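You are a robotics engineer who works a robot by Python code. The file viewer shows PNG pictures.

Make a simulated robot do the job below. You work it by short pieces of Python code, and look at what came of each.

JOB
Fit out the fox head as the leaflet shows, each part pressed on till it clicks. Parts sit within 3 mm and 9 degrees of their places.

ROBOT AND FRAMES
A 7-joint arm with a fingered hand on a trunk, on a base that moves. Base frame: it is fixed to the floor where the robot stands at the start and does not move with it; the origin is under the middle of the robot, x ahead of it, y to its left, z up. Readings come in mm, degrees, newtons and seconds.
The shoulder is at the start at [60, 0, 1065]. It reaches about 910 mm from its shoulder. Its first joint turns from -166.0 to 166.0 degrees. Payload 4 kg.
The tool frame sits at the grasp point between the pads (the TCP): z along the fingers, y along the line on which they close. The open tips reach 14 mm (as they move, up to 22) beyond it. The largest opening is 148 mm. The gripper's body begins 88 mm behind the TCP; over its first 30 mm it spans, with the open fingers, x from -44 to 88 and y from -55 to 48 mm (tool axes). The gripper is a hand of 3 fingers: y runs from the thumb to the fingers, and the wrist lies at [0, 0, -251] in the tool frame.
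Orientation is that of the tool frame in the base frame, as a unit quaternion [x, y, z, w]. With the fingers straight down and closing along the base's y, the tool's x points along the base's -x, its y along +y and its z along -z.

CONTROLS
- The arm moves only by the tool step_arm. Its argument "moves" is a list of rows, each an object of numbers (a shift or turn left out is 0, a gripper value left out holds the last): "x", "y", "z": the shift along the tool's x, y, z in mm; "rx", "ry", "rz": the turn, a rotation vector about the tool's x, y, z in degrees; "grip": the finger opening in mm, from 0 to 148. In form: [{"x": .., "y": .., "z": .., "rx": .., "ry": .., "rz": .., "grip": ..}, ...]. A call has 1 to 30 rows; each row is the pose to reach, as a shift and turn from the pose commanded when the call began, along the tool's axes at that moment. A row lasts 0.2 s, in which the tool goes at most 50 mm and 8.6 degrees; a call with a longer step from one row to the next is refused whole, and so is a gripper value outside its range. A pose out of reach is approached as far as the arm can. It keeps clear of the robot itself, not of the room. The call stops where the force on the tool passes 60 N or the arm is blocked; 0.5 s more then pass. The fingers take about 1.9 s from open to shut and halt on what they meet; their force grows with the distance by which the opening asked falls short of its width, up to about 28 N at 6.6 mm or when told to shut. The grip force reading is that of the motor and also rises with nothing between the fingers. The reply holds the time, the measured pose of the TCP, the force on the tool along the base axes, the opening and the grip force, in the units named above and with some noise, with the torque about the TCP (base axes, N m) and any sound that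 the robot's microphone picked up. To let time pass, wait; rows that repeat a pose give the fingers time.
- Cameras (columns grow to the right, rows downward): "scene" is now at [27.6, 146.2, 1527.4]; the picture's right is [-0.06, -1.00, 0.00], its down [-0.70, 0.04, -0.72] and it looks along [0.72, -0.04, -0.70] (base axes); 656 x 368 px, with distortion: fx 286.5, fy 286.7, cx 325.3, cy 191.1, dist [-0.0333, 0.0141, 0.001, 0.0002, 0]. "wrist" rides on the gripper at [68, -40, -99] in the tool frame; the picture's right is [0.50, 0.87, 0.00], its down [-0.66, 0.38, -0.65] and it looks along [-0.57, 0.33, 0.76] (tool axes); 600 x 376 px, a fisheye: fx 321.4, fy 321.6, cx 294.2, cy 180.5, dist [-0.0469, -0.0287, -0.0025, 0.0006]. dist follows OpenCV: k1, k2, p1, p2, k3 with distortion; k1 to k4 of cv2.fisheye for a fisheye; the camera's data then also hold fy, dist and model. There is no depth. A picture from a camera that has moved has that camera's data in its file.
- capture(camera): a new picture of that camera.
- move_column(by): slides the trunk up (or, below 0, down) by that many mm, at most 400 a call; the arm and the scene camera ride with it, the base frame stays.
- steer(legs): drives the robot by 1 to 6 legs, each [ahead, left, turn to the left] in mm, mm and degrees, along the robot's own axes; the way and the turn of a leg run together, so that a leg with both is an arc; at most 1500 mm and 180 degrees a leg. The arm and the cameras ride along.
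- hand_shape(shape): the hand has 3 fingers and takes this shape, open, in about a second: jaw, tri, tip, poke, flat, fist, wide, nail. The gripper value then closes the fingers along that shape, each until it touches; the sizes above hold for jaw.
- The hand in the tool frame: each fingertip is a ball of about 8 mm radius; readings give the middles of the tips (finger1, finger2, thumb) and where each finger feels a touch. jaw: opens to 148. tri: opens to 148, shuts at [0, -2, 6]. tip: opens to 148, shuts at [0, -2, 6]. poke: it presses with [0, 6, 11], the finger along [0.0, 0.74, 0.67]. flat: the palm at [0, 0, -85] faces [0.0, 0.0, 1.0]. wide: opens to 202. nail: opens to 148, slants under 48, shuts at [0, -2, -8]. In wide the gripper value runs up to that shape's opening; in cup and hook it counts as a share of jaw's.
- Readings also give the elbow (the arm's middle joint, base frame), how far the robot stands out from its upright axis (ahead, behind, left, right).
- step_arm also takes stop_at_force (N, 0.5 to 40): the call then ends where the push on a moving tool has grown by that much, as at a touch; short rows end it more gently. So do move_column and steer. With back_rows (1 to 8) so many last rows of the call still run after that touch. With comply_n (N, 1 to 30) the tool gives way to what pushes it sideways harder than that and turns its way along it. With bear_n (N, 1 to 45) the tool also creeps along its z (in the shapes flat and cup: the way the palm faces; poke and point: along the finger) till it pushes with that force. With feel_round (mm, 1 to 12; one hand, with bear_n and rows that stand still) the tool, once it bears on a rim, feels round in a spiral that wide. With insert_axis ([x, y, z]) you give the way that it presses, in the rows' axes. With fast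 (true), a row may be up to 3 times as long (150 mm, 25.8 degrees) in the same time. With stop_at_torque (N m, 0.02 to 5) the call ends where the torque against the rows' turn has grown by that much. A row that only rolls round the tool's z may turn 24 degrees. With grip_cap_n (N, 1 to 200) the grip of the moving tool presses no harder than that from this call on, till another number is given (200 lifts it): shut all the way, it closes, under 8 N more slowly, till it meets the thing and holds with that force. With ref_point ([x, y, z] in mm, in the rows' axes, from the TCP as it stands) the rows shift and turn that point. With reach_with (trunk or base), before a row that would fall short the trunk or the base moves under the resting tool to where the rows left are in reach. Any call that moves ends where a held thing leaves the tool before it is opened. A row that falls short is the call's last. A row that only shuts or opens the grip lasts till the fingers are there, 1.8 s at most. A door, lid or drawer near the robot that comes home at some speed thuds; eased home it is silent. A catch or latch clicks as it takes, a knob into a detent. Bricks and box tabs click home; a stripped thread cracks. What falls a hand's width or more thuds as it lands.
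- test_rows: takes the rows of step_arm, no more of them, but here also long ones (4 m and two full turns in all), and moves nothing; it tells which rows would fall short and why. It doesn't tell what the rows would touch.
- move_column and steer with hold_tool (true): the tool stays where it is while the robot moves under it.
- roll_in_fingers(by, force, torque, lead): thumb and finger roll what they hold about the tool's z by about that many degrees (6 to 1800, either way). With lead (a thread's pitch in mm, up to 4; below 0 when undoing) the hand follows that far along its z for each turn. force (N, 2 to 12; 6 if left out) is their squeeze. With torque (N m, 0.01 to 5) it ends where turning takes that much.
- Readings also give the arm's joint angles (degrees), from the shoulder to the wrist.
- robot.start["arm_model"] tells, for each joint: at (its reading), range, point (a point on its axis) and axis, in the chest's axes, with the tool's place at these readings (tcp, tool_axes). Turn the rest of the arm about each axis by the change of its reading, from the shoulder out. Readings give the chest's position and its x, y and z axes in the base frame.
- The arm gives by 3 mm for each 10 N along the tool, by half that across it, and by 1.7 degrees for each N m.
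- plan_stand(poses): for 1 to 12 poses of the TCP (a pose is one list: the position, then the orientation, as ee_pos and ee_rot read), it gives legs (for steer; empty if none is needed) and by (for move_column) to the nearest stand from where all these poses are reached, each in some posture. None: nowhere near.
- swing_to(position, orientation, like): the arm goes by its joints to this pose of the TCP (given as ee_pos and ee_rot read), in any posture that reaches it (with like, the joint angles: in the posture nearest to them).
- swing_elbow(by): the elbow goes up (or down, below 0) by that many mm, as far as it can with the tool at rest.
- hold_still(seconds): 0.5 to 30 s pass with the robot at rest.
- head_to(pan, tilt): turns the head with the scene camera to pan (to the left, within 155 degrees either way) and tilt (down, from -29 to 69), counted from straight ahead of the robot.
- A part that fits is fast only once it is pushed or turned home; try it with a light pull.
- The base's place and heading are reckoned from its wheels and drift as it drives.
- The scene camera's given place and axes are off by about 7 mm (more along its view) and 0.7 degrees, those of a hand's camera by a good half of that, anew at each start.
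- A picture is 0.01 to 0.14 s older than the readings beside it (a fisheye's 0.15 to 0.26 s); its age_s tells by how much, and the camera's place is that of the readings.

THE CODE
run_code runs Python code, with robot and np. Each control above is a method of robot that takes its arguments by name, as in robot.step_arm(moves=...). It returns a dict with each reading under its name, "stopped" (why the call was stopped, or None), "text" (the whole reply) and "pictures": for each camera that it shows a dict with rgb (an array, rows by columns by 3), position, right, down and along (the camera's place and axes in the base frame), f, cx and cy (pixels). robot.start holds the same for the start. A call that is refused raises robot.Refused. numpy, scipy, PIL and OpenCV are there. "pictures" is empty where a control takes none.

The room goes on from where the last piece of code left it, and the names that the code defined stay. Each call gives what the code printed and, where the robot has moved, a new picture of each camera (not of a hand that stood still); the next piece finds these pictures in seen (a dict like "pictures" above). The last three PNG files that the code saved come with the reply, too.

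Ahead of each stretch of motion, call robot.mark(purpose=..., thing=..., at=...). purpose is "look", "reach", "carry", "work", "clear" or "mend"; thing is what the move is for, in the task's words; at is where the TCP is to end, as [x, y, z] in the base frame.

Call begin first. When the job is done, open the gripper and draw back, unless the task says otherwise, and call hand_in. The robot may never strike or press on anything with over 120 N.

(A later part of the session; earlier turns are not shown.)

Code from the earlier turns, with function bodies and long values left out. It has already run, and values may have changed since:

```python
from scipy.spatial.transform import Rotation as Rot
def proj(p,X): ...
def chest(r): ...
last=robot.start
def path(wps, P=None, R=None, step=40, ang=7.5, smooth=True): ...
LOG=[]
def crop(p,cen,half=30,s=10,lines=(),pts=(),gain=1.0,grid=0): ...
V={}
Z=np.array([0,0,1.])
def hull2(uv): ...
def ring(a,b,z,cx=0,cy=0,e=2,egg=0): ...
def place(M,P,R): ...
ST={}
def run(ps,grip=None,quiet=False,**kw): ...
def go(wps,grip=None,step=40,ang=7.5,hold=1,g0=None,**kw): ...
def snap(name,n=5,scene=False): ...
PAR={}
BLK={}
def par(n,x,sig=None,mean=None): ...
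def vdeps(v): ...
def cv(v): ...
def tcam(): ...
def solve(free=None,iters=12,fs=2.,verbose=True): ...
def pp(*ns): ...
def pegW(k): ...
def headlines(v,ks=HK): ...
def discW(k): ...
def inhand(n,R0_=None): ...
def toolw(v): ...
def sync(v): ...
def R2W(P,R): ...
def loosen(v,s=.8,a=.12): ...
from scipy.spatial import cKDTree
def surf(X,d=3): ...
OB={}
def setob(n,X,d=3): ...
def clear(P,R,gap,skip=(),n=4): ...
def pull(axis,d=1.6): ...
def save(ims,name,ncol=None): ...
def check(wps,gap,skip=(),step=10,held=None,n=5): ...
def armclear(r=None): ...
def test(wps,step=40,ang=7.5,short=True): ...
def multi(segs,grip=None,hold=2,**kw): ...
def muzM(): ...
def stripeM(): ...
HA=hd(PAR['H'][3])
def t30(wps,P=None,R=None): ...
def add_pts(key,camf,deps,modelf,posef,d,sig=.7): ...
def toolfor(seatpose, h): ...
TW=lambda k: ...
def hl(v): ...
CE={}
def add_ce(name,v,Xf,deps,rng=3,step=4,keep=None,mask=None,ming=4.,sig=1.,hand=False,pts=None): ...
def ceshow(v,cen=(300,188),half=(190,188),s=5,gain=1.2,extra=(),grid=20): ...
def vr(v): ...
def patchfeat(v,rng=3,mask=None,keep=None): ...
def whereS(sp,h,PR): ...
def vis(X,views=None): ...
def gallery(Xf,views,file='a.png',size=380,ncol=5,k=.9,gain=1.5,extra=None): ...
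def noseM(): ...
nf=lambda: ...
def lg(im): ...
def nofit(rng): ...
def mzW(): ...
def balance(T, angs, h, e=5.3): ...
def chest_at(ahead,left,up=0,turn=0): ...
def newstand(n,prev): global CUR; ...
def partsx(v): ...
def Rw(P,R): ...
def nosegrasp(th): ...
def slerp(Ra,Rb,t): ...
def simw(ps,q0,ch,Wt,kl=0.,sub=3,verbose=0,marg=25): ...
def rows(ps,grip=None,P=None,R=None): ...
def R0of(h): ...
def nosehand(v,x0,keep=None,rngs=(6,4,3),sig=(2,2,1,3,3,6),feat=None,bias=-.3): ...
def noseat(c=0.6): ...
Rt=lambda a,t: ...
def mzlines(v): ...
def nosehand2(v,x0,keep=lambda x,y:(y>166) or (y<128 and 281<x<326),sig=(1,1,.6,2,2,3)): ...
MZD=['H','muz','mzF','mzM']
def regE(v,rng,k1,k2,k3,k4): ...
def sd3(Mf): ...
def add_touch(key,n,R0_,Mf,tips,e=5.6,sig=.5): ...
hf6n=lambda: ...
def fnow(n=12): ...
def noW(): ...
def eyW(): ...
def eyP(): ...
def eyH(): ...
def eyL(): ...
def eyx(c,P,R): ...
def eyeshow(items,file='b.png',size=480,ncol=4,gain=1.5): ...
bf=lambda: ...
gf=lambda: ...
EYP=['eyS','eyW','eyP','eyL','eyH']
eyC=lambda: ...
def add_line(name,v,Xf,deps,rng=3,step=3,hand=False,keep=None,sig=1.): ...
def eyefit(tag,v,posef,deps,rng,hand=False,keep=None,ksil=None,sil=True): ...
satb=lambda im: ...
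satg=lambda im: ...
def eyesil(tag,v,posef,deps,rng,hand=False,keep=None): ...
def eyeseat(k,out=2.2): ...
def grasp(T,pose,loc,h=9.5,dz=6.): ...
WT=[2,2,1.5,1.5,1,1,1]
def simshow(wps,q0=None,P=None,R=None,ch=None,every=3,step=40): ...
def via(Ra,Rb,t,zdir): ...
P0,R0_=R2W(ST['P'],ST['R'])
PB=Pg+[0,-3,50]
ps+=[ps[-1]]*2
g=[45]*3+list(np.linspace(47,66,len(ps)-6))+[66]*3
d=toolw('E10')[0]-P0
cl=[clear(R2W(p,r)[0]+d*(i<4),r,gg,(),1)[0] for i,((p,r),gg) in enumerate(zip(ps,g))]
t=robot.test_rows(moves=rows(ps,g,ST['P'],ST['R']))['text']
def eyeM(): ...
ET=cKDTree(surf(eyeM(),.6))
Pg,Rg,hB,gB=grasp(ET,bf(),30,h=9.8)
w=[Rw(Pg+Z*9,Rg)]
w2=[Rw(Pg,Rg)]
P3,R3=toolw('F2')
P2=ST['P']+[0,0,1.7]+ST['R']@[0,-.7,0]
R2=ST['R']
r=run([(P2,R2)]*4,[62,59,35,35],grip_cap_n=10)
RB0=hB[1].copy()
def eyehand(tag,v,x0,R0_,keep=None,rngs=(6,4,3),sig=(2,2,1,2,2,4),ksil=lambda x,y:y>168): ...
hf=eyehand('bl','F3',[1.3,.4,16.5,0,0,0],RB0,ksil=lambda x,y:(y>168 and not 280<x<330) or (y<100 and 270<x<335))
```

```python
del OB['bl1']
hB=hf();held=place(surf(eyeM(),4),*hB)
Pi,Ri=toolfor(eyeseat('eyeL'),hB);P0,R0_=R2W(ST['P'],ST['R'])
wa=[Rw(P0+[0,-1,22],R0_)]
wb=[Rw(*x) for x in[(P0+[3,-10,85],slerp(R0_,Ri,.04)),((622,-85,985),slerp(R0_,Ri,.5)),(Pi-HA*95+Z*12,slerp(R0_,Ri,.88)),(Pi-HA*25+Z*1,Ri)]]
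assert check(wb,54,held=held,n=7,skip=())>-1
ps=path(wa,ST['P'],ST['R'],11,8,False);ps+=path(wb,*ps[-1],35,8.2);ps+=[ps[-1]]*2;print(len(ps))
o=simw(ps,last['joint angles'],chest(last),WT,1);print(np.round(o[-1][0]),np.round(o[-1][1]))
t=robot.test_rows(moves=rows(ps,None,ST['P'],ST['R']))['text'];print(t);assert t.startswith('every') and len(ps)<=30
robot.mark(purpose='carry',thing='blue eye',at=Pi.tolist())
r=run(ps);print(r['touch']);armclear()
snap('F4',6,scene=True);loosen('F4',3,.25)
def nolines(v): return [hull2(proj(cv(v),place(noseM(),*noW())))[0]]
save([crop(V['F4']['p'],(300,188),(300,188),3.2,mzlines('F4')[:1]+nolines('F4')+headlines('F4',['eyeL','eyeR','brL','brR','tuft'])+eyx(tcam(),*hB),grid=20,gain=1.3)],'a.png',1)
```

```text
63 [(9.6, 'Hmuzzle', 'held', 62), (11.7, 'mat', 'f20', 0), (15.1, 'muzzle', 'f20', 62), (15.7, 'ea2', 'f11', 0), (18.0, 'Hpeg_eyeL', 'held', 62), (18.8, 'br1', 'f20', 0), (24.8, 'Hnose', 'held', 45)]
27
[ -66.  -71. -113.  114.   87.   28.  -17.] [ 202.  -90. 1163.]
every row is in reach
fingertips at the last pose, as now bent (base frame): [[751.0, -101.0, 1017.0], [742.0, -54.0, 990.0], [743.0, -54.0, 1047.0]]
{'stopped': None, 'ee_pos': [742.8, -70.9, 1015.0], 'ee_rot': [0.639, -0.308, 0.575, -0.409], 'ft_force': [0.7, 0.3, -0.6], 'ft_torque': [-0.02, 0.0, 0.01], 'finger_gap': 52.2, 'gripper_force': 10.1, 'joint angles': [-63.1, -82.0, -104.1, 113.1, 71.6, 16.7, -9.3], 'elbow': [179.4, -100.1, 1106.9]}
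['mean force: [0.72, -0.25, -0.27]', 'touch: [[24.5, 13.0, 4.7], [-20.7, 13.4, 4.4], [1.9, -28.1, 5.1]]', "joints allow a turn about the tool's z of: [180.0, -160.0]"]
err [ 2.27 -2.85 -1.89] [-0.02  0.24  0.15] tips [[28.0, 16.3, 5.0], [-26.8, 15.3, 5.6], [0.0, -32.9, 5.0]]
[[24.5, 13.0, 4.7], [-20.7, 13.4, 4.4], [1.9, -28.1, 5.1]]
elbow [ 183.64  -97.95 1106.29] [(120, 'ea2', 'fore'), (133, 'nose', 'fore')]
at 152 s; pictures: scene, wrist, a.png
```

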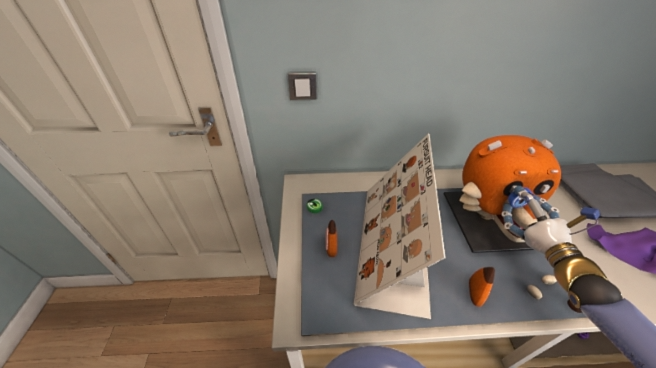

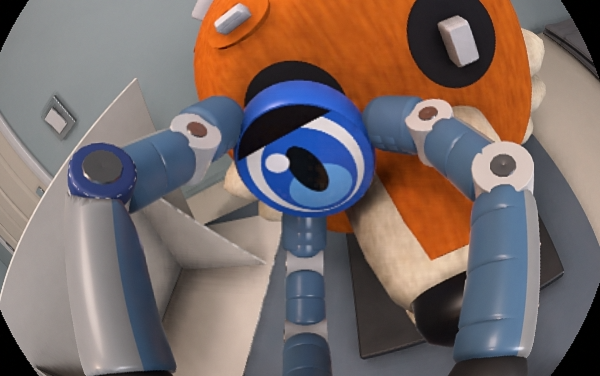

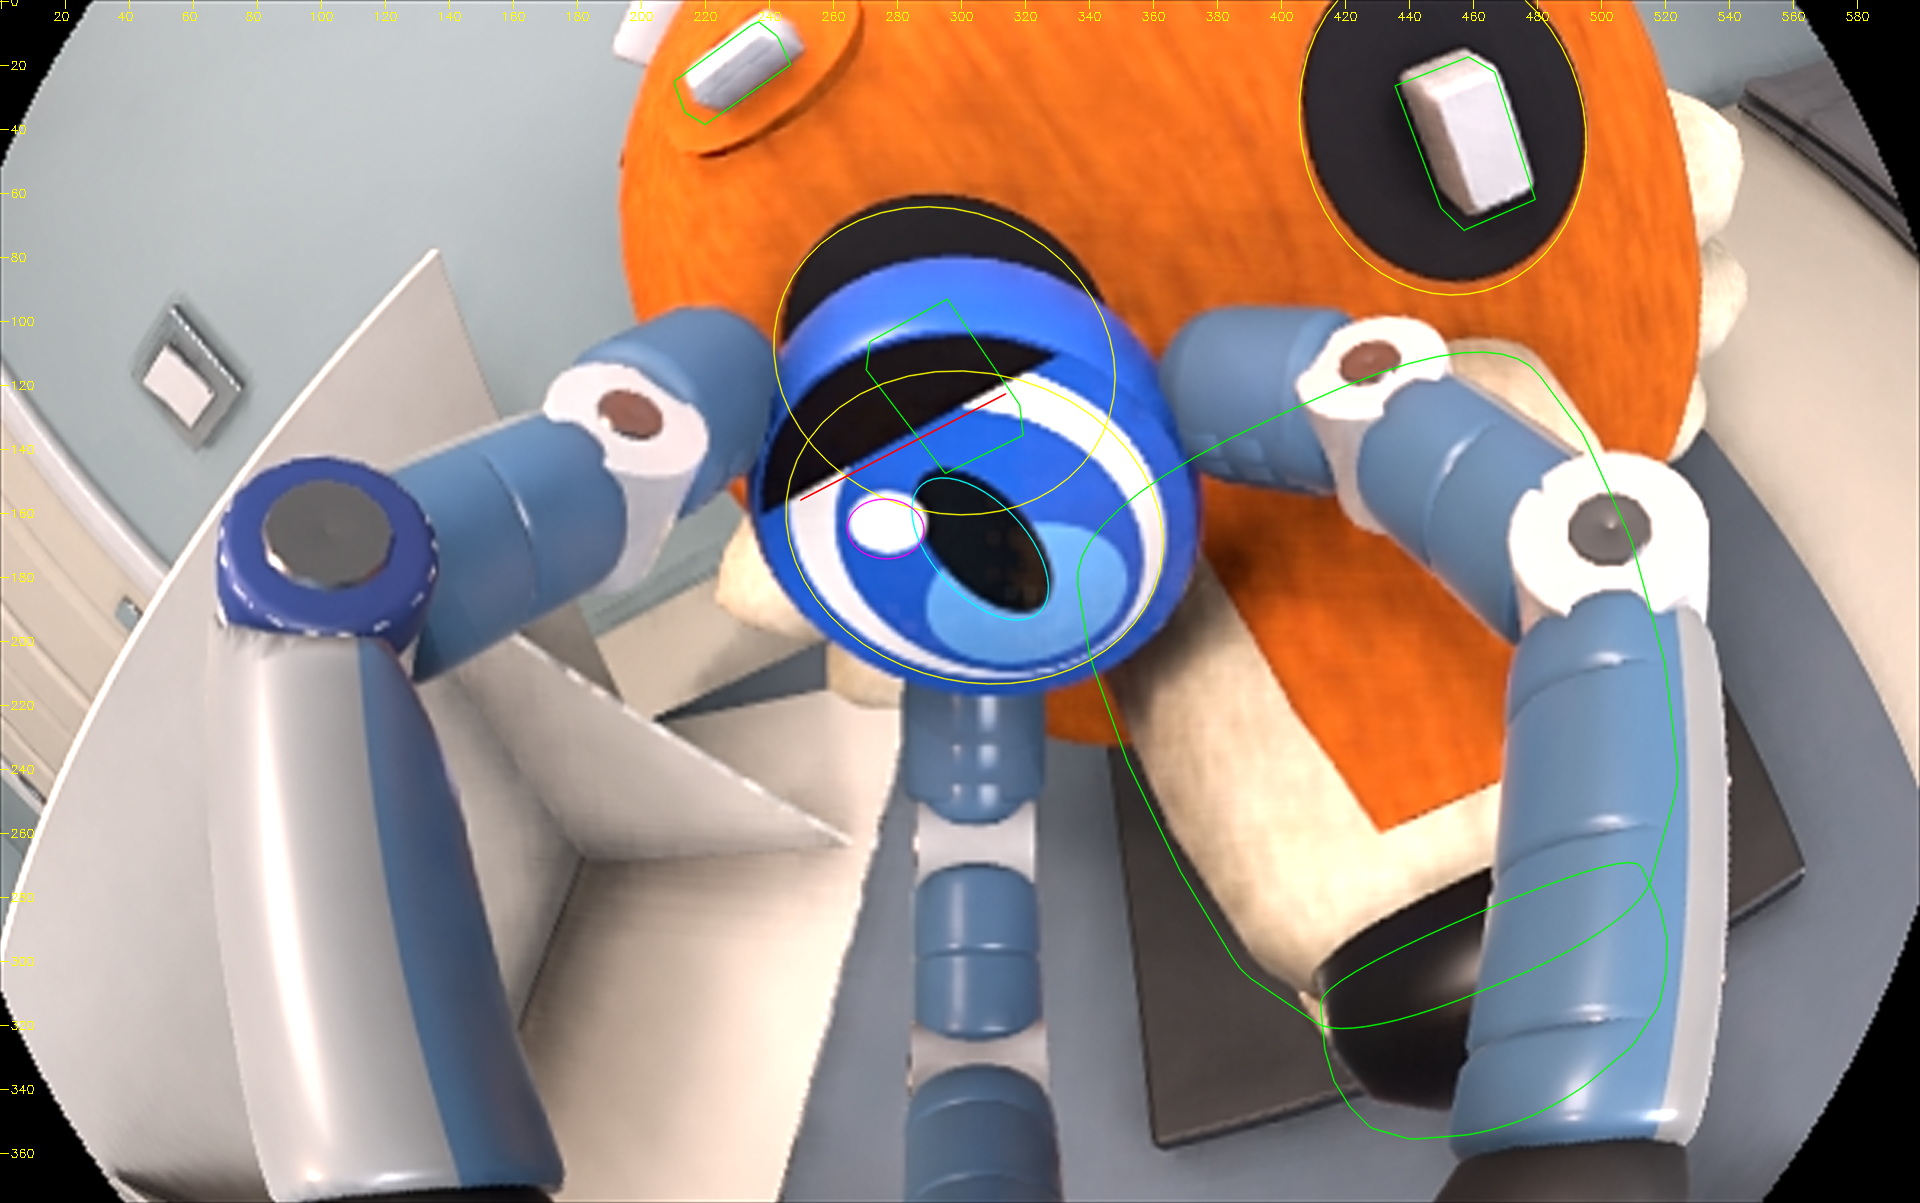

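```python
hf4=eyehand('bl','F4',PAR['hF3']+[.2,.3,.8,0,0,0],RB0,ksil=lambda x,y:(y>168 and not 280<x<330) or (y<100 and 255<x<340))
HD=['H','eye','disc']
add_pts('mzS_F4',lambda:cv('F4'),vdeps('F4')+MZD+['mzS'],stripeM,mzW,{0:(431,260)},1.)
for rng in(7,4,3):
    add_ce('discR','F4',lambda:discW('eyeR'),HD,rng,6)
    add_ce('discL','F4',lambda:discW('eyeL'),HD,rng,5,lambda x,y:y<88)
    add_ce('pegR','F4',lambda:pegW('eyeR'),['H','eye','eyeS'],rng,4,sig=1.3)
    add_ce('muz','F4',lambda:place(muzM(),*mzW()),MZD,rng,6,lambda x,y:(x<405 and y>222) or (x>460 and y<135),sig=1.5)
    solve(['vF4'],verbose=False)
add_ce('nose','F4',lambda:place(noseM(),*noW()),MZD,4,5,lambda x,y:x<450 and y>315,sig=2)
solve(['vF4'],verbose=False)
pp('vF4');vr('F4');whereS(eyeseat('eyeL'),hf4(),toolw('F4'))
save([ceshow('F4',(360,188),(190,188),5,extra=[hull2(proj(cv('F4'),pegW('brL')))[0],(proj(cv('F4'),place(muzM()[-48:],*mzW())),(255,255,0))])],'a.png')
```

```text
hF4 [ 2.63 -1.18 14.61 -0.66  1.8  -2.14] +- [0.23 0.17 0.27 0.39 0.42 0.49]
{'ce_eyWbl_F4': 0.6, 'ce_eyPbl_F4': 0.2, 'ce_eyHbl_F4': 0.4, 'ce_eyLbl_F4': 0.3, 'ce_eySbl_F4': 0.9}
vF4 [-0.7   2.07 -1.01 -0.1  -0.16  0.02] +- [0.4  0.54 0.33 0.21 0.17 0.1 ]
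{'ce_eyWbl_F4': 0.6, 'ce_eyPbl_F4': 0.2, 'ce_eyHbl_F4': 0.4, 'ce_eyLbl_F4': 0.3, 'ce_eySbl_F4': 0.9, 'mzS_F4': 0.4, 'ce_discR_F4': 0.2, 'ce_discL_F4': 0.2, 'ce_pegR_F4': 0.4, 'ce_muz_F4': 0.4, 'ce_nose_F4': 0.9}
part in seat frame [-0.08 -3.12 25.86] rot [-1.06  0.09  0.85]
at 152 s; pictures: a.png
```

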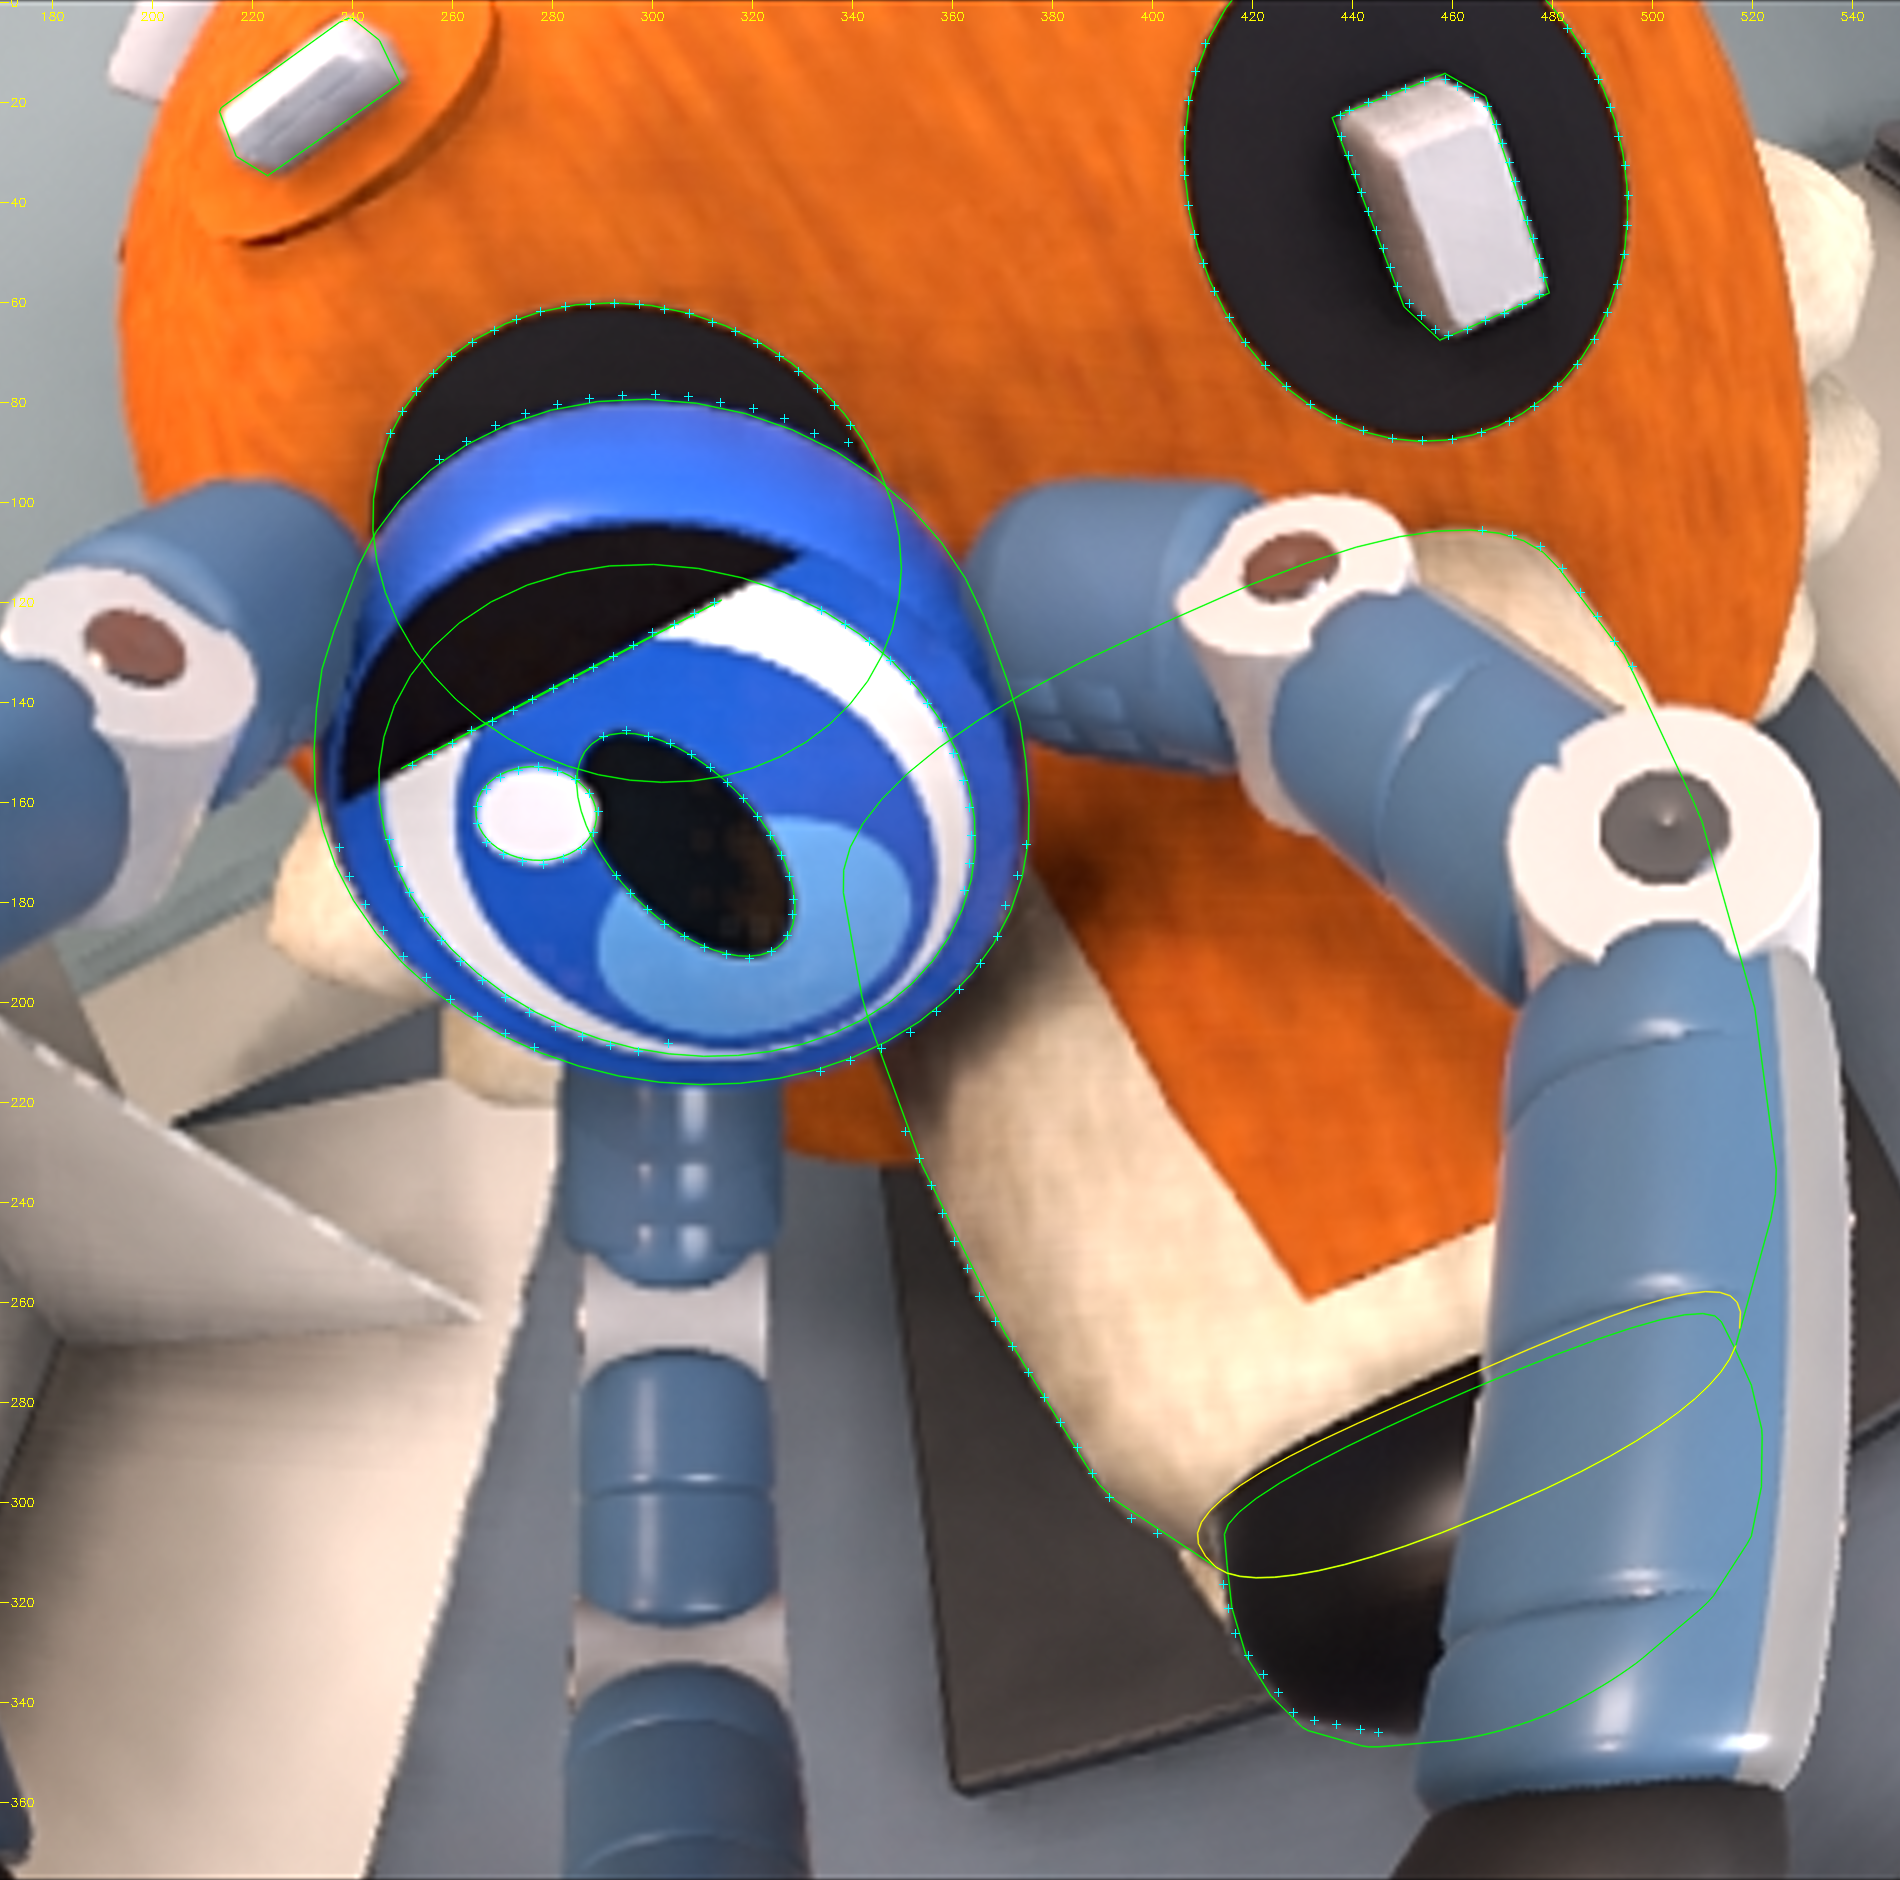

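```python
def eyehand2(tag,v,x0,R0_,tips,sig=(1.5,1.5,.5,1.,1.,3)):
    n='h'+v;par(n,x0,sig);hf=lambda:inhand(n,R0_)
    add_touch('touch_'+v,n,R0_,eyeM,tips,e=5.0,sig=.5)
    BLK.pop('ce_eyS%s_%s'%(tag,v),None);CE.pop((v,'eyS'+tag),None)
    for rng in(5,3,2):
        eyefit(tag,v,hf,[n],rng,hand=True,sil=False);solve([n],verbose=False)
    pp(n);vr(v);h=hf();eq=sd3(eyeM);print('tips',(((np.array(tips)-h[0])@h[1])@eq[:,:3].T+eq[:,3]).max(1));return hf
T3=[r for fn,r in LOG if fn=='step_arm'][-2]['fingertips']
hf3=eyehand2('bl','F3',[1,0,15.7,0,0,0],RB0,T3)
hf4=eyehand2('bl','F4',[*PAR['hF3'][:2],15.7,0,0,0],RB0,np.mean([T3,last['fingertips']],0))
whereS(eyeseat('eyeL'),hf4(),toolw('F4'))
sync('F4')
Pi,Ri=toolfor(eyeseat('eyeL',2.),hf4());held=place(surf(eyeM(),3),*hf4())
w=[Rw(Pi-HA*12,Ri)]
check(w+[Rw(Pi,Ri)],53,step=3,held=held,n=7);assert test(w+[Rw(Pi+HA*3,Ri)],step=5)
r=go(w,step=6,hold=3);print(r['touch'])
snap('F5',6);loosen('F5',3,.25);PAR['vF5'][:]=PAR['vF4']*.5
hf5=eyehand2('bl','F5',PAR['hF4'].copy(),RB0,np.mean([T3,last['fingertips']],0))
def regF(v,kl,km,rngs=(8,4,3)):
    for rng in rngs:
        add_ce('discR',v,lambda:discW('eyeR'),HD,rng,6,lambda x,y:y<92 or x>462)
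        if kl: add_ce('discL',v,lambda:discW('eyeL'),HD,min(rng,4),5,kl)
        add_ce('pegR',v,lambda:pegW('eyeR'),['H','eye','eyeS'],rng,4,sig=1.3)
        add_ce('muz',v,lambda:place(muzM(),*mzW()),MZD,rng,6,km,sig=1.5)
        solve(['v'+v],verbose=False)
    pp('v'+v);vr(v)
regF('F5',None,lambda x,y:(x<405 and y>230));
regF('F5',lambda x,y:y<76,lambda x,y:(x<405 and y>230),(3,));whereS(eyeseat('eyeL',2.),hf5(),toolw('F5'))
save([ceshow('F5',(360,188),(190,188),4,extra=[hull2(proj(cv('F5'),pegW('brL')))[0]])],'a.png')
```

```text
hF3 [ 0.8  -0.81 14.93 -0.03  0.36 -1.17] +- [0.25 0.2  0.27 0.51 0.44 0.51]
{'touch_F3': 1.8, 'ce_eyWbl_F3': 0.1, 'ce_eyPbl_F3': 0.1, 'ce_eyHbl_F3': 0.2, 'ce_eyLbl_F3': 0.1}
tips [6.29 3.79 4.67]
hF4 [ 1.56 -0.79 15.49 -0.54  0.13 -2.16] +- [0.24 0.2  0.27 0.52 0.44 0.51]
{'mzS_F4': 0.4, 'ce_discR_F4': 0.2, 'ce_discL_F4': 0.2, 'ce_pegR_F4': 0.4, 'ce_muz_F4': 0.4, 'ce_nose_F4': 0.9, 'touch_F4': 1.0, 'ce_eyWbl_F4': 0.1, 'ce_eyPbl_F4': 0.2, 'ce_eyHbl_F4': 0.3, 'ce_eyLbl_F4': 0.2}
tips [5.71 4.63 4.42]
part in seat frame [-0.93 -2.36 25.  ] rot [0.46 0.81 0.88]
9 [(0.2, 'Hpeg_eyeL', 'held', 6), (2.4, 'Hskull', 'held', 8), (2.8, 'skull', 'f20', 8), (7.0, 'Hmuzzle', 'held', 0), (8.2, 'nose', 'body', 8), (11.6, 'peg_eyeL', 'th0', 8), (12.8, 'muzzle', 'f20', 0)]
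6 every row is in reach
{'stopped': None, 'ee_pos': [752.8, -67.0, 1017.0], 'ee_rot': [0.63, -0.313, 0.577, -0.415], 'ft_force': [-0.3, 0.2, -0.4], 'ft_torque': [0.04, 0.03, 0.01], 'finger_gap': 52.0, 'gripper_force': 10.1, 'joint angles': [-65.0, -81.8, -104.4, 112.8, 79.7, 17.5, -16.0], 'elbow': [193.1, -100.9, 1105.2]}
['mean force: [0.24, 0.04, -0.52]', 'touch: [[23.5, 12.4, 4.8], [-21.6, 12.6, 5.2], [0.9, -27.9, 4.5]]', "joints allow a turn about the tool's z of: [190.0, -160.0]"]
err [ 0.81 -1.52  1.17] [ 0.01 -0.27 -0.01] tips [[28.0, 16.3, 5.0], [-27.0, 14.5, 4.9], [0.0, -32.9, 5.0]]
[[23.5, 12.4, 4.8], [-21.6, 12.6, 5.2], [0.9, -27.9, 4.5]]
hF5 [ 1.64 -0.87 15.46 -0.66  0.36 -2.2 ] +- [0.24 0.2  0.27 0.52 0.44 0.51]
{'touch_F5': 1.0, 'ce_eyWbl_F5': 0.1, 'ce_eyPbl_F5': 0.2, 'ce_eyHbl_F5': 0.2, 'ce_eyLbl_F5': 0.1}
tips [5.7  4.68 4.34]
vF5 [-1.02  1.07 -0.11  0.03 -0.04  0.  ] +- [0.44 0.62 0.52 0.23 0.21 0.2 ]
{'touch_F5': 1.0, 'ce_eyWbl_F5': 0.1, 'ce_eyPbl_F5': 0.2, 'ce_eyHbl_F5': 0.2, 'ce_eyLbl_F5': 0.1, 'ce_discR_F5': 0.2, 'ce_pegR_F5': 0.4, 'ce_muz_F5': 0.4}
vF5 [-1.    0.98 -0.1   0.03 -0.06  0.05] +- [0.44 0.52 0.48 0.23 0.21 0.12]
{'touch_F5': 1.0, 'ce_eyWbl_F5': 0.1, 'ce_eyPbl_F5': 0.2, 'ce_eyHbl_F5': 0.2, 'ce_eyLbl_F5': 0.1, 'ce_discR_F5': 0.2, 'ce_discL_F5': 0.1, 'ce_pegR_F5': 0.4, 'ce_muz_F5': 0.4}
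part in seat frame [ 0.67  0.55 12.47] rot [-0.27 -0.17 -0.02]
at 154 s; pictures: scene, wrist, a.png
```

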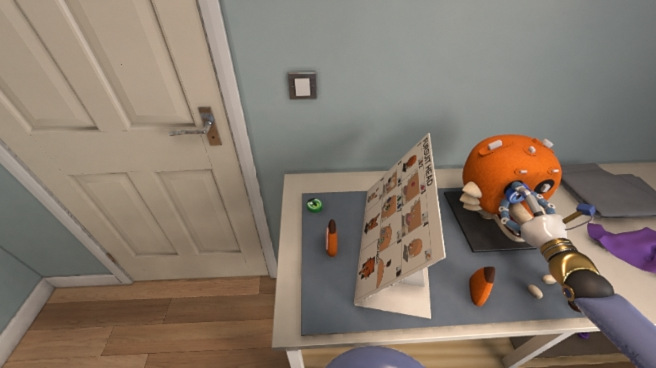

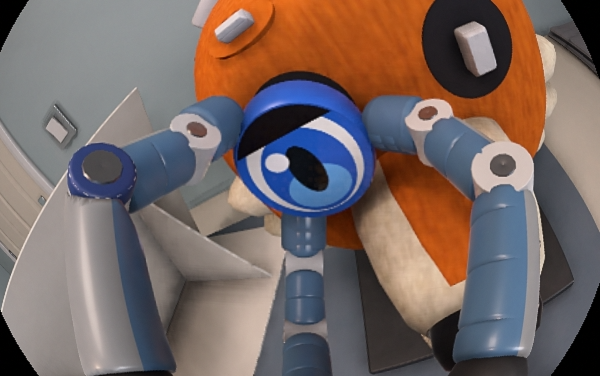

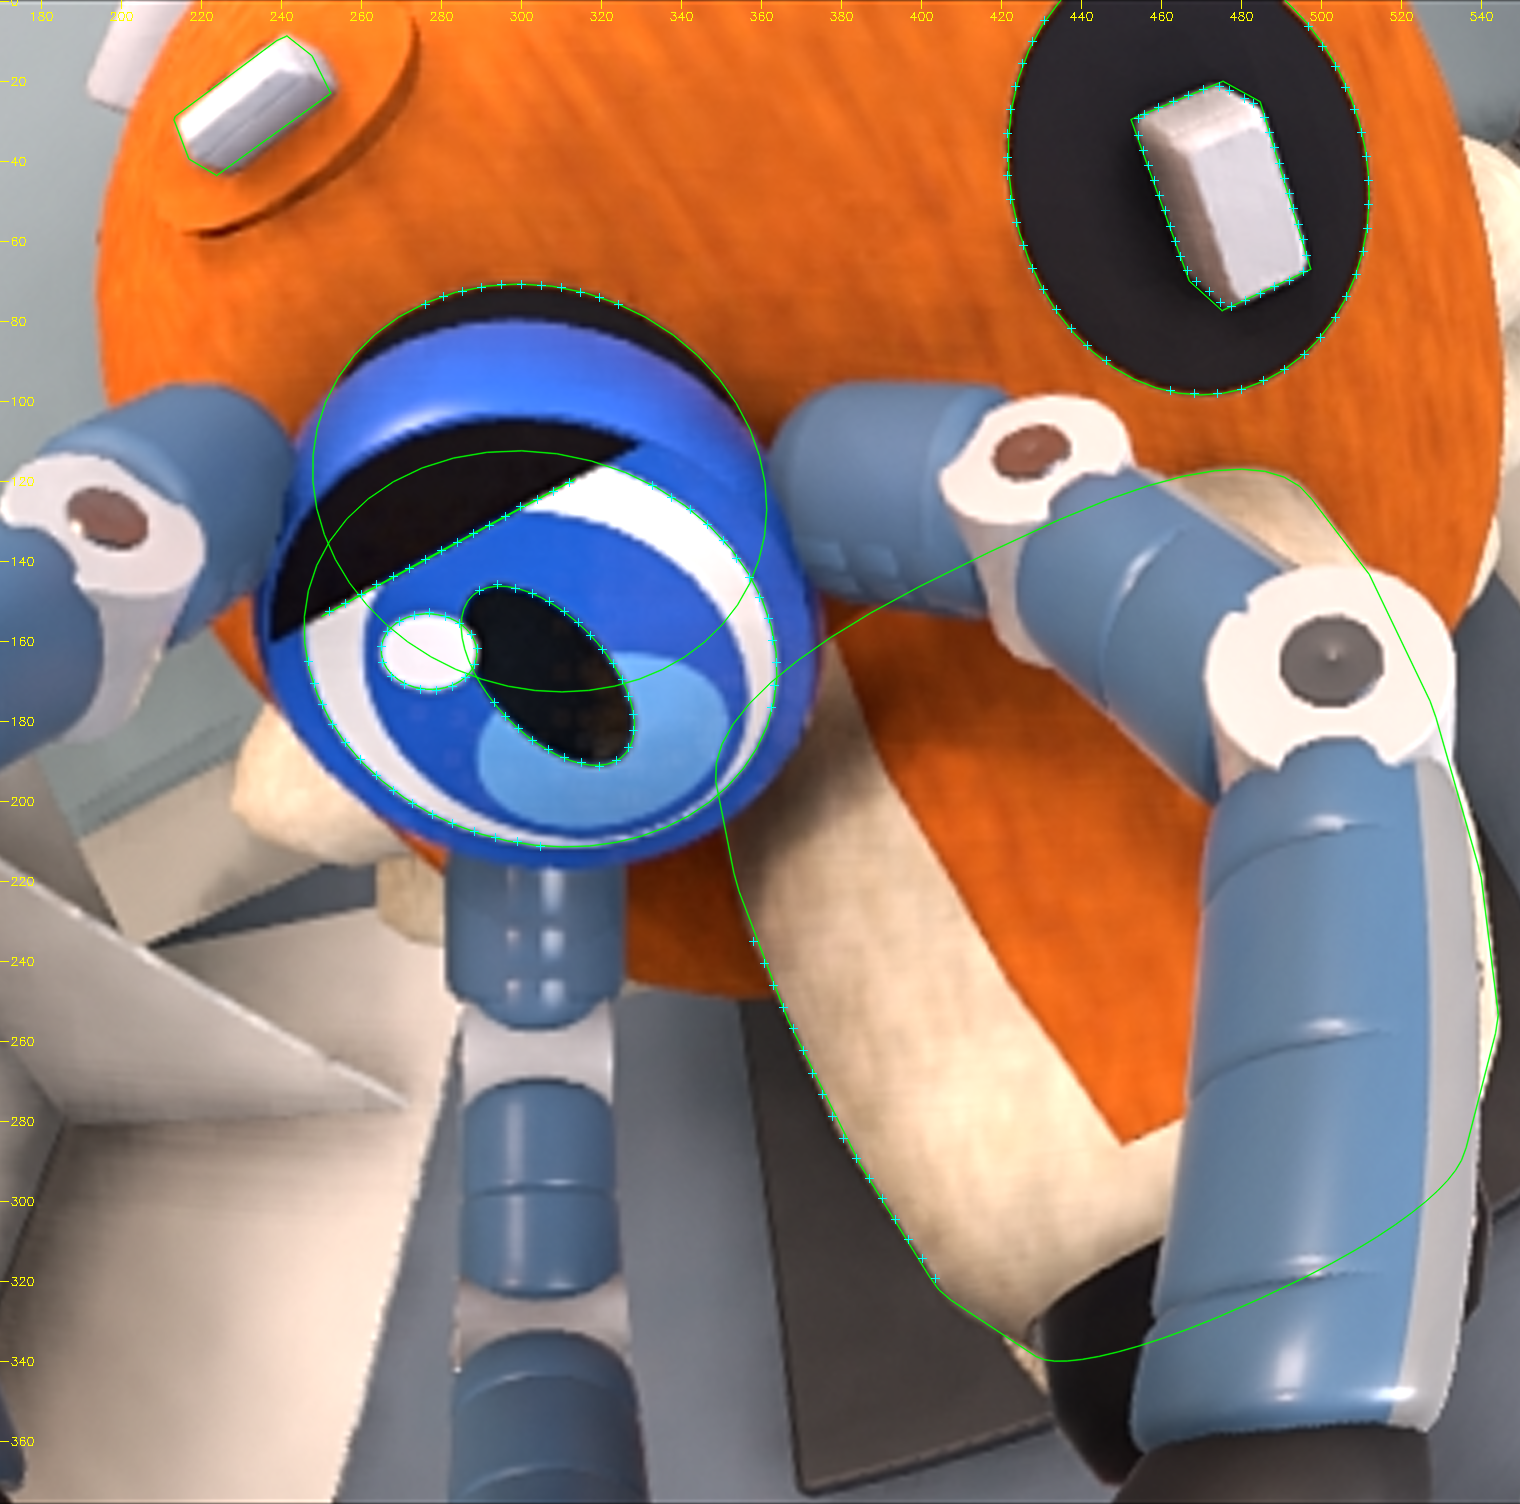

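```python
sync('F5')
Pi,Ri=toolfor(eyeseat('eyeL',2.),hf5())
robot.mark(purpose='work',thing='blue eye',at=Pi.tolist())
ps=[Rw(Pi-HA*d,Ri) for d in(11.5,10.3,8.5,6.5,4.5,2.5,1,-.5,-1.5,-2.5)]
r=run(ps,stop_at_force=7);print(r['touch'],r['ft_force'])
snap('F6',6);loosen('F6',3,.25);PAR['vF6'][:]=PAR['vF5']
hf6=eyehand2('bl','F6',PAR['hF5'].copy(),RB0,last['fingertips'])
regF('F6',None,lambda x,y:(x<405 and y>240));whereS(eyeseat('eyeL',0),hf6(),toolw('F6'))
```

```text
{'stopped': None, 'ee_pos': [765.3, -65.0, 1016.1], 'ee_rot': [0.629, -0.313, 0.578, -0.415], 'ft_force': [-4.1, -1.8, -0.2], 'ft_torque': [0.04, 0.01, 0.07], 'finger_gap': 52.1, 'gripper_force': 10.1, 'joint angles': [-71.5, -69.9, -114.4, 111.4, 92.3, 30.1, -19.7], 'elbow': [231.6, -90.1, 1162.9]}
['touch: [[24.6, 13.3, 5.2], [-21.4, 13.1, 4.9], [1.2, -27.1, 4.5]]', "joints allow a turn about the tool's z of: [190.0, -150.0]", 'heard: snap']
err [-1.33 -2.18  1.1 ] [-0.05 -0.22 -0.46] tips [[28.0, 16.3, 5.0], [-27.0, 14.5, 4.9], [0.0, -32.9, 5.0]]
[[24.6, 13.3, 5.2], [-21.4, 13.1, 4.9], [1.2, -27.1, 4.5]] [-4.1, -1.8, -0.2]
hF6 [ 1.51 -0.99 15.34 -0.73  0.07 -2.21] +- [0.24 0.2  0.27 0.52 0.44 0.51]
{'touch_F6': 1.4, 'ce_eyWbl_F6': 0.2, 'ce_eyPbl_F6': 0.1, 'ce_eyHbl_F6': 0.2, 'ce_eyLbl_F6': 0.2}
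tips [5.83 4.6  3.84]
vF6 [-0.94  1.79  0.85  0.04 -0.05  0.01] +- [0.38 0.57 0.46 0.22 0.2  0.19]
{'touch_F6': 1.4, 'ce_eyWbl_F6': 0.2, 'ce_eyPbl_F6': 0.1, 'ce_eyHbl_F6': 0.2, 'ce_eyLbl_F6': 0.2, 'ce_discR_F6': 0.2, 'ce_pegR_F6': 0.5, 'ce_muz_F6': 0.4}
part in seat frame [ 0.19 -0.03  1.76] rot [-0.23 -0.06  0.05]
at 156 s; pictures: scene, wrist
```

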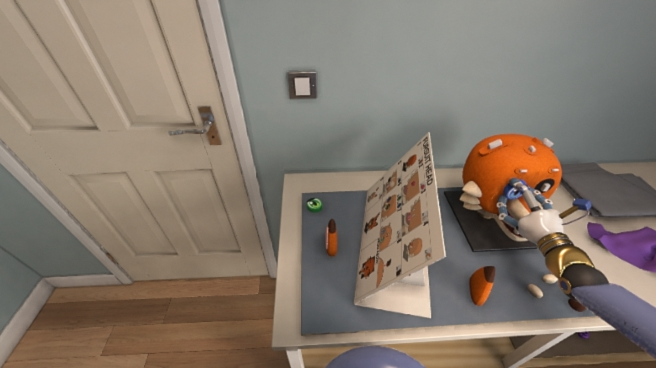

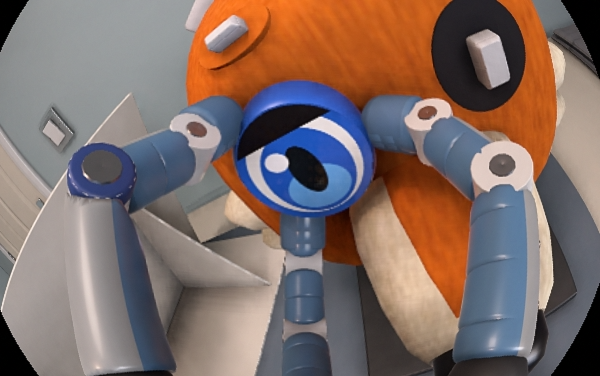

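```python
robot.mark(purpose='work',thing='blue eye',at=(ST['P']-HA*5).tolist())
r=pull(-HA,5.)
snap('F7',5);loosen('F7',3,.25);PAR['vF7'][:]=PAR['vF6']
hf7=eyehand2('bl','F7',PAR['hF6'].copy(),RB0,last['fingertips'],sig=(1.5,1.5,1.5,1,1,3))
regF('F7',None,lambda x,y:(x<405 and y>240));whereS(eyeseat('eyeL',0),hf7(),toolw('F7'))
setob('eyeL',place(eyeM(),*eyeseat('eyeL',1.8)),2);del OB['peg_eyeL']
for loc in(80,90,100):
    Pg,Rg,h,g=grasp(ET,gf(),loc,h=10.8);Pi,Ri=toolfor(eyeseat('eyeR',2),h)
    print(loc,round(g),[clear(Pg,Rg,gg,('gr1',),2) for gg in(g+12,)],[clear(Pi,Ri,gg,('peg_eyeR',),4) for gg in(g,g+9)])
Pg,Rg,hG,gG=grasp(ET,gf(),90,h=10.8)
P0,R0_=R2W(ST['P'],ST['R']);print(np.degrees(Rot.from_matrix(Rg@R0_.T).as_rotvec()))
for k,(p1,p2,p3) in dict(a=((660,-45,1100),(680,130,1150),(790,370,1100)),b=((630,-45,1100),(600,130,1150),(740,370,1110))).items():
    w=[(P0-HA*45+Z*8,R0_),(p1,slerp(R0_,Rg,.35)),(p2,slerp(R0_,Rg,.7)),(p3,slerp(R0_,Rg,.95)),(Pg+Z*110,Rg),(Pg,Rg)]
    print(k);simshow([Rw(*x) for x in w]);check([Rw(*x) for x in w[:5]],62,skip=('eyeL',));t30([Rw(*x) for x in w])
```

```text
pull force along the axis -2.71 F [ 2.91 -1.03  0.54] stopped None ['touch: [[24.4, 12.7, 4.6], [-20.5, 12.2, 4.9], [0.7, -27.6, 5.6]]']
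hF7 [ 2.12 -1.11 15.74 -0.55  0.44 -2.19] +- [0.28 0.21 0.32 0.52 0.47 0.51]
{'touch_F7': 1.4, 'ce_eyWbl_F7': 0.2, 'ce_eyPbl_F7': 0.2, 'ce_eyHbl_F7': 0.2, 'ce_eyLbl_F7': 0.1}
tips [5.46 3.62 3.88]
vF7 [-0.71  2.63  0.68  0.03 -0.03  0.01] +- [0.39 0.57 0.46 0.22 0.2  0.19]
{'touch_F7': 1.4, 'ce_eyWbl_F7': 0.2, 'ce_eyPbl_F7': 0.2, 'ce_eyHbl_F7': 0.2, 'ce_eyLbl_F7': 0.1, 'ce_discR_F7': 0.2, 'ce_pegR_F7': 0.5, 'ce_muz_F7': 0.4}
part in seat frame [ 0.59 -0.19  2.45] rot [-0.31 -0.39 -0.01]
80 53 [[(1.8, 'mat', 'f10'), (73.5, 'ea1', 'f21')]] [[(4.6, 'skull', 'f10'), (5.7, 'muzzle', 'f20'), (10.5, 'nose', 'body'), (14.5, 'eyeL', 'th0')], [(4.5, 'skull', 'th0'), (5.2, 'muzzle', 'f20'), (10.5, 'nose', 'body'), (10.7, 'eyeL', 'th0')]]
90 53 [[(1.8, 'mat', 'f10'), (83.1, 'ea1', 'f21')]] [[(4.4, 'skull', 'th0'), (11.4, 'nose', 'body'), (12.6, 'muzzle', 'f20'), (13.9, 'eyeL', 'th0')], [(4.4, 'skull', 'th0'), (9.9, 'eyeL', 'th0'), (11.4, 'nose', 'body'), (12.8, 'muzzle', 'f20')]]
100 53 [[(1.8, 'mat', 'f10'), (92.9, 'ea1', 'f21')]] [[(4.5, 'skull', 'th0'), (11.4, 'nose', 'body'), (13.9, 'muzzle', 'th1'), (14.2, 'peg_brR', 'f10')], [(4.5, 'skull', 'f10'), (10.7, 'eyeL', 'th0'), (11.4, 'nose', 'body'), (11.8, 'peg_brR', 'f10')]]
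[-83.1   54.21  72.21]
a
    2 [ 698.  -62. 1049.] [ -63.  -53. -117.  113.   66.   39.    6.] [ 199.  -45. 1253.] 
    5 [ 668.  -46. 1091.] [ -64.  -37. -118.  105.   43.   52.   24.] [ 221.   14. 1322.] 
    8 [ 669.   30. 1121.] [ -68.  -23. -113.  103.   31.   60.   33.] [ 253.   83. 1369.] 
    11 [ 683.  126. 1145.] [ -80.  -14. -108.   97.   16.   67.   46.] [ 286.  138. 1388.] 
    14 [ 727.  230. 1129.] [-110.  -22. -111.   89.   -8.   68.   69.] [ 350.  126. 1371.] 
    17 [ 775.  335. 1107.] [-144.  -38. -118.   70.  -29.   83.   84.] [ 462.  163. 1321.] 
    20 [ 815.  409. 1036.] [-163.  -53. -121.   54.  -42.   88.   87.] [ 533.  226. 1254.] 
    23 [848. 464. 939.] [-177.  -69. -123.   36.  -52.   90.   84.] [ 568.  298. 1168.] !!
    26 [852. 471. 825.] [-177.  -78. -124.   39.  -56.   79.   87.] [ 581.  296. 1114.] !!
85 [(14.8, 'muzzle', 'f20', 0), (14.9, 'skull', 'f10', 0), (18.1, 'nose', 'body', 0), (22.9, 'peg_brL', 'th0', 0), (32.7, 'peg_eyeR', 'f10', 0)]
30 would fall short: row 25, 26, 27, 28, 29, 30 (row 25: joint 1 at its end (1 is at the shoulder); short by 18.0 mm and 1.0 degrees; another posture of the arm reaches the last pose; with reach_with the robot looks for a place from which the rows are in reach)
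b
    0 [ 728.  -68. 1024.] [ -66.  -66. -115.  116.   88.   33.  -15.] [ 201.  -80. 1187.] 
    3 [ 672.  -57. 1063.] [ -61.  -46. -117.  112.   57.   44.   14.] [ 196.  -19. 1286.] 
    6 [ 630.  -30. 1103.] [ -58.  -30. -115.  107.   39.   59.   24.] [ 212.   49. 1347.] 
    9 [ 612.   62. 1131.] [ -49.   -7. -104.  110.   39.   70.   21.] [ 256.  171. 1398.] 
    12 [ 618.  159. 1145.] [ -56.   24. -113.  108.   49.   88.   13.] [ 336.  330. 1378.] 
    15 [ 677.  260. 1128.] [-57.  33. -99.  98.  49.  87.  24.] [ 358.  380. 1350.] 
    18 [ 735.  357. 1108.] [-49.  44. -84.  77.  50.  93.  34.] [ 409.  414. 1303.] 
    21 [ 792.  416. 1030.] [-41.  56. -74.  63.  56.  92.  41.] [ 463.  428. 1243.] 
    24 [845. 465. 939.] [-30.  71. -67.  38.  61.  92.  53.] [ 525.  407. 1161.] 
    27 [852. 471. 825.] [-30.  80. -64.  39.  63.  82.  52.] [ 533.  416. 1106.] 
89 [(14.8, 'muzzle', 'f20', 0), (14.9, 'skull', 'f10', 0), (18.1, 'nose', 'body', 0), (22.9, 'peg_brL', 'th0', 0), (32.7, 'peg_eyeR', 'f10', 0)]
30 every row is in reach
at 157 s; pictures: scene, wrist
```

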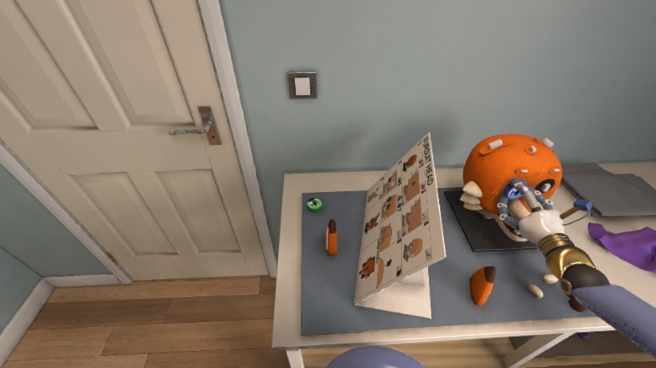

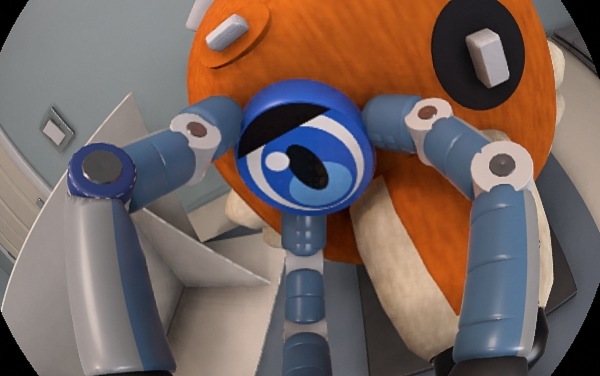

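```python
def launch(first,g_first,wps,g_end,step=40,ang=8.2,hold=2,skip=(),minc=3,m1=None,m2=None,held=None,d0=None):
    # first: short straight stretch (list of poses, world); wps: the rest (world)
    ps1=[Rw(*x) for x in first];ps2=path([Rw(*x) for x in wps],*(ps1[-1] if ps1 else (ST['P'],ST['R'])),step,ang);ps2+=[ps2[-1]]*hold
    n=len(ps2)-hold;g2=list(np.linspace(g_first,g_end,n+1)[1:])+[g_end]*hold;ps=ps1+ps2;g=[g_first]*len(ps1)+g2
    cl=[clear(*R2W(p,r),gg,skip,1)[0] for (p,r),gg in zip(ps,g)];print(len(ps1),len(ps2),'clear',sorted(cl)[:3])
    o=simw(ps,last['joint angles'],chest(last),WT,1);print('end',np.round(o[-1][0]),np.round(o[-1][1]))
    ix=np.unique(np.round(np.linspace(0,len(ps)-1,min(30,len(ps)))).astype(int))
    t=robot.test_rows(moves=rows([ps[i] for i in ix],None,ST['P'],ST['R']))['text'];print(t.split('\n')[0])
    assert t.startswith('every') and min(cl)[0]>minc and len(ps2)<=30
    if ps1:
        robot.mark(**m1);r=run(ps1,g[:len(ps1)],quiet=True);assert not r['stopped'],r['stopped']
    robot.mark(**m2);r=run(ps2,g2);armclear();return r
P0,R0_=R2W(ST['P'],ST['R'])
w=[(P0-HA*48+Z*10,slerp(R0_,Rg,.02)),((630,-45,1100),slerp(R0_,Rg,.35)),((600,130,1150),slerp(R0_,Rg,.7)),((740,370,1110),slerp(R0_,Rg,.95)),(Pg+[-5,-5,125],Rg),(Pg+Z*50,Rg)]
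r=launch([(P0,R0_),(P0-HA*10,R0_),(P0-HA*24,R0_)],62,w,66,step=42,minc=1,m1=dict(purpose='clear',thing='blue eye',at=(P0-HA*24).tolist()),m2=dict(purpose='reach',thing='green eye',at=Pg.tolist()))
snap('G1',6,scene=True);loosen('G1',2.5,.2)
eyeshow([('G1',gf,None)],size=700,ncol=1)
```

```text
3 27 clear [(1.1, 'eyeL', 'th0'), (4.6, 'eyeL', 'th0'), (15.9, 'eyeL', 'th0')]
end [-29.  76. -64.  37.  61.  86.  54.] [ 533.  410. 1130.]
every row is in reach
{'stopped': None, 'ee_pos': [851.9, 471.9, 872.6], 'ee_rot': [0.935, 0.354, 0.0, 0.0], 'ft_force': [0.3, -0.8, -0.4], 'ft_torque': [0.0, 0.0, -0.03], 'finger_gap': 65.5, 'gripper_force': 0.1, 'joint angles': [-28.1, 75.3, -59.1, 36.4, 56.4, 84.9, 54.8], 'elbow': [534.5, 406.5, 1133.8]}
['mean force: [0.18, -0.08, -0.23]', "joints allow a turn about the tool's z of: [120.0, -230.0]"]
err [-0.3   0.44 -1.52] [-0.04  0.03 -0.19] tips [[35.2, 20.5, 6.1], [-35.5, 19.6, 5.7], [-0.5, -40.0, 6.1]]
elbow [ 533.31  404.67 1133.4 ] [(109, 'leaflet', 'upper'), (149, 'ea1', 'fore')]
at 164 s; pictures: scene, wrist, b.png
```

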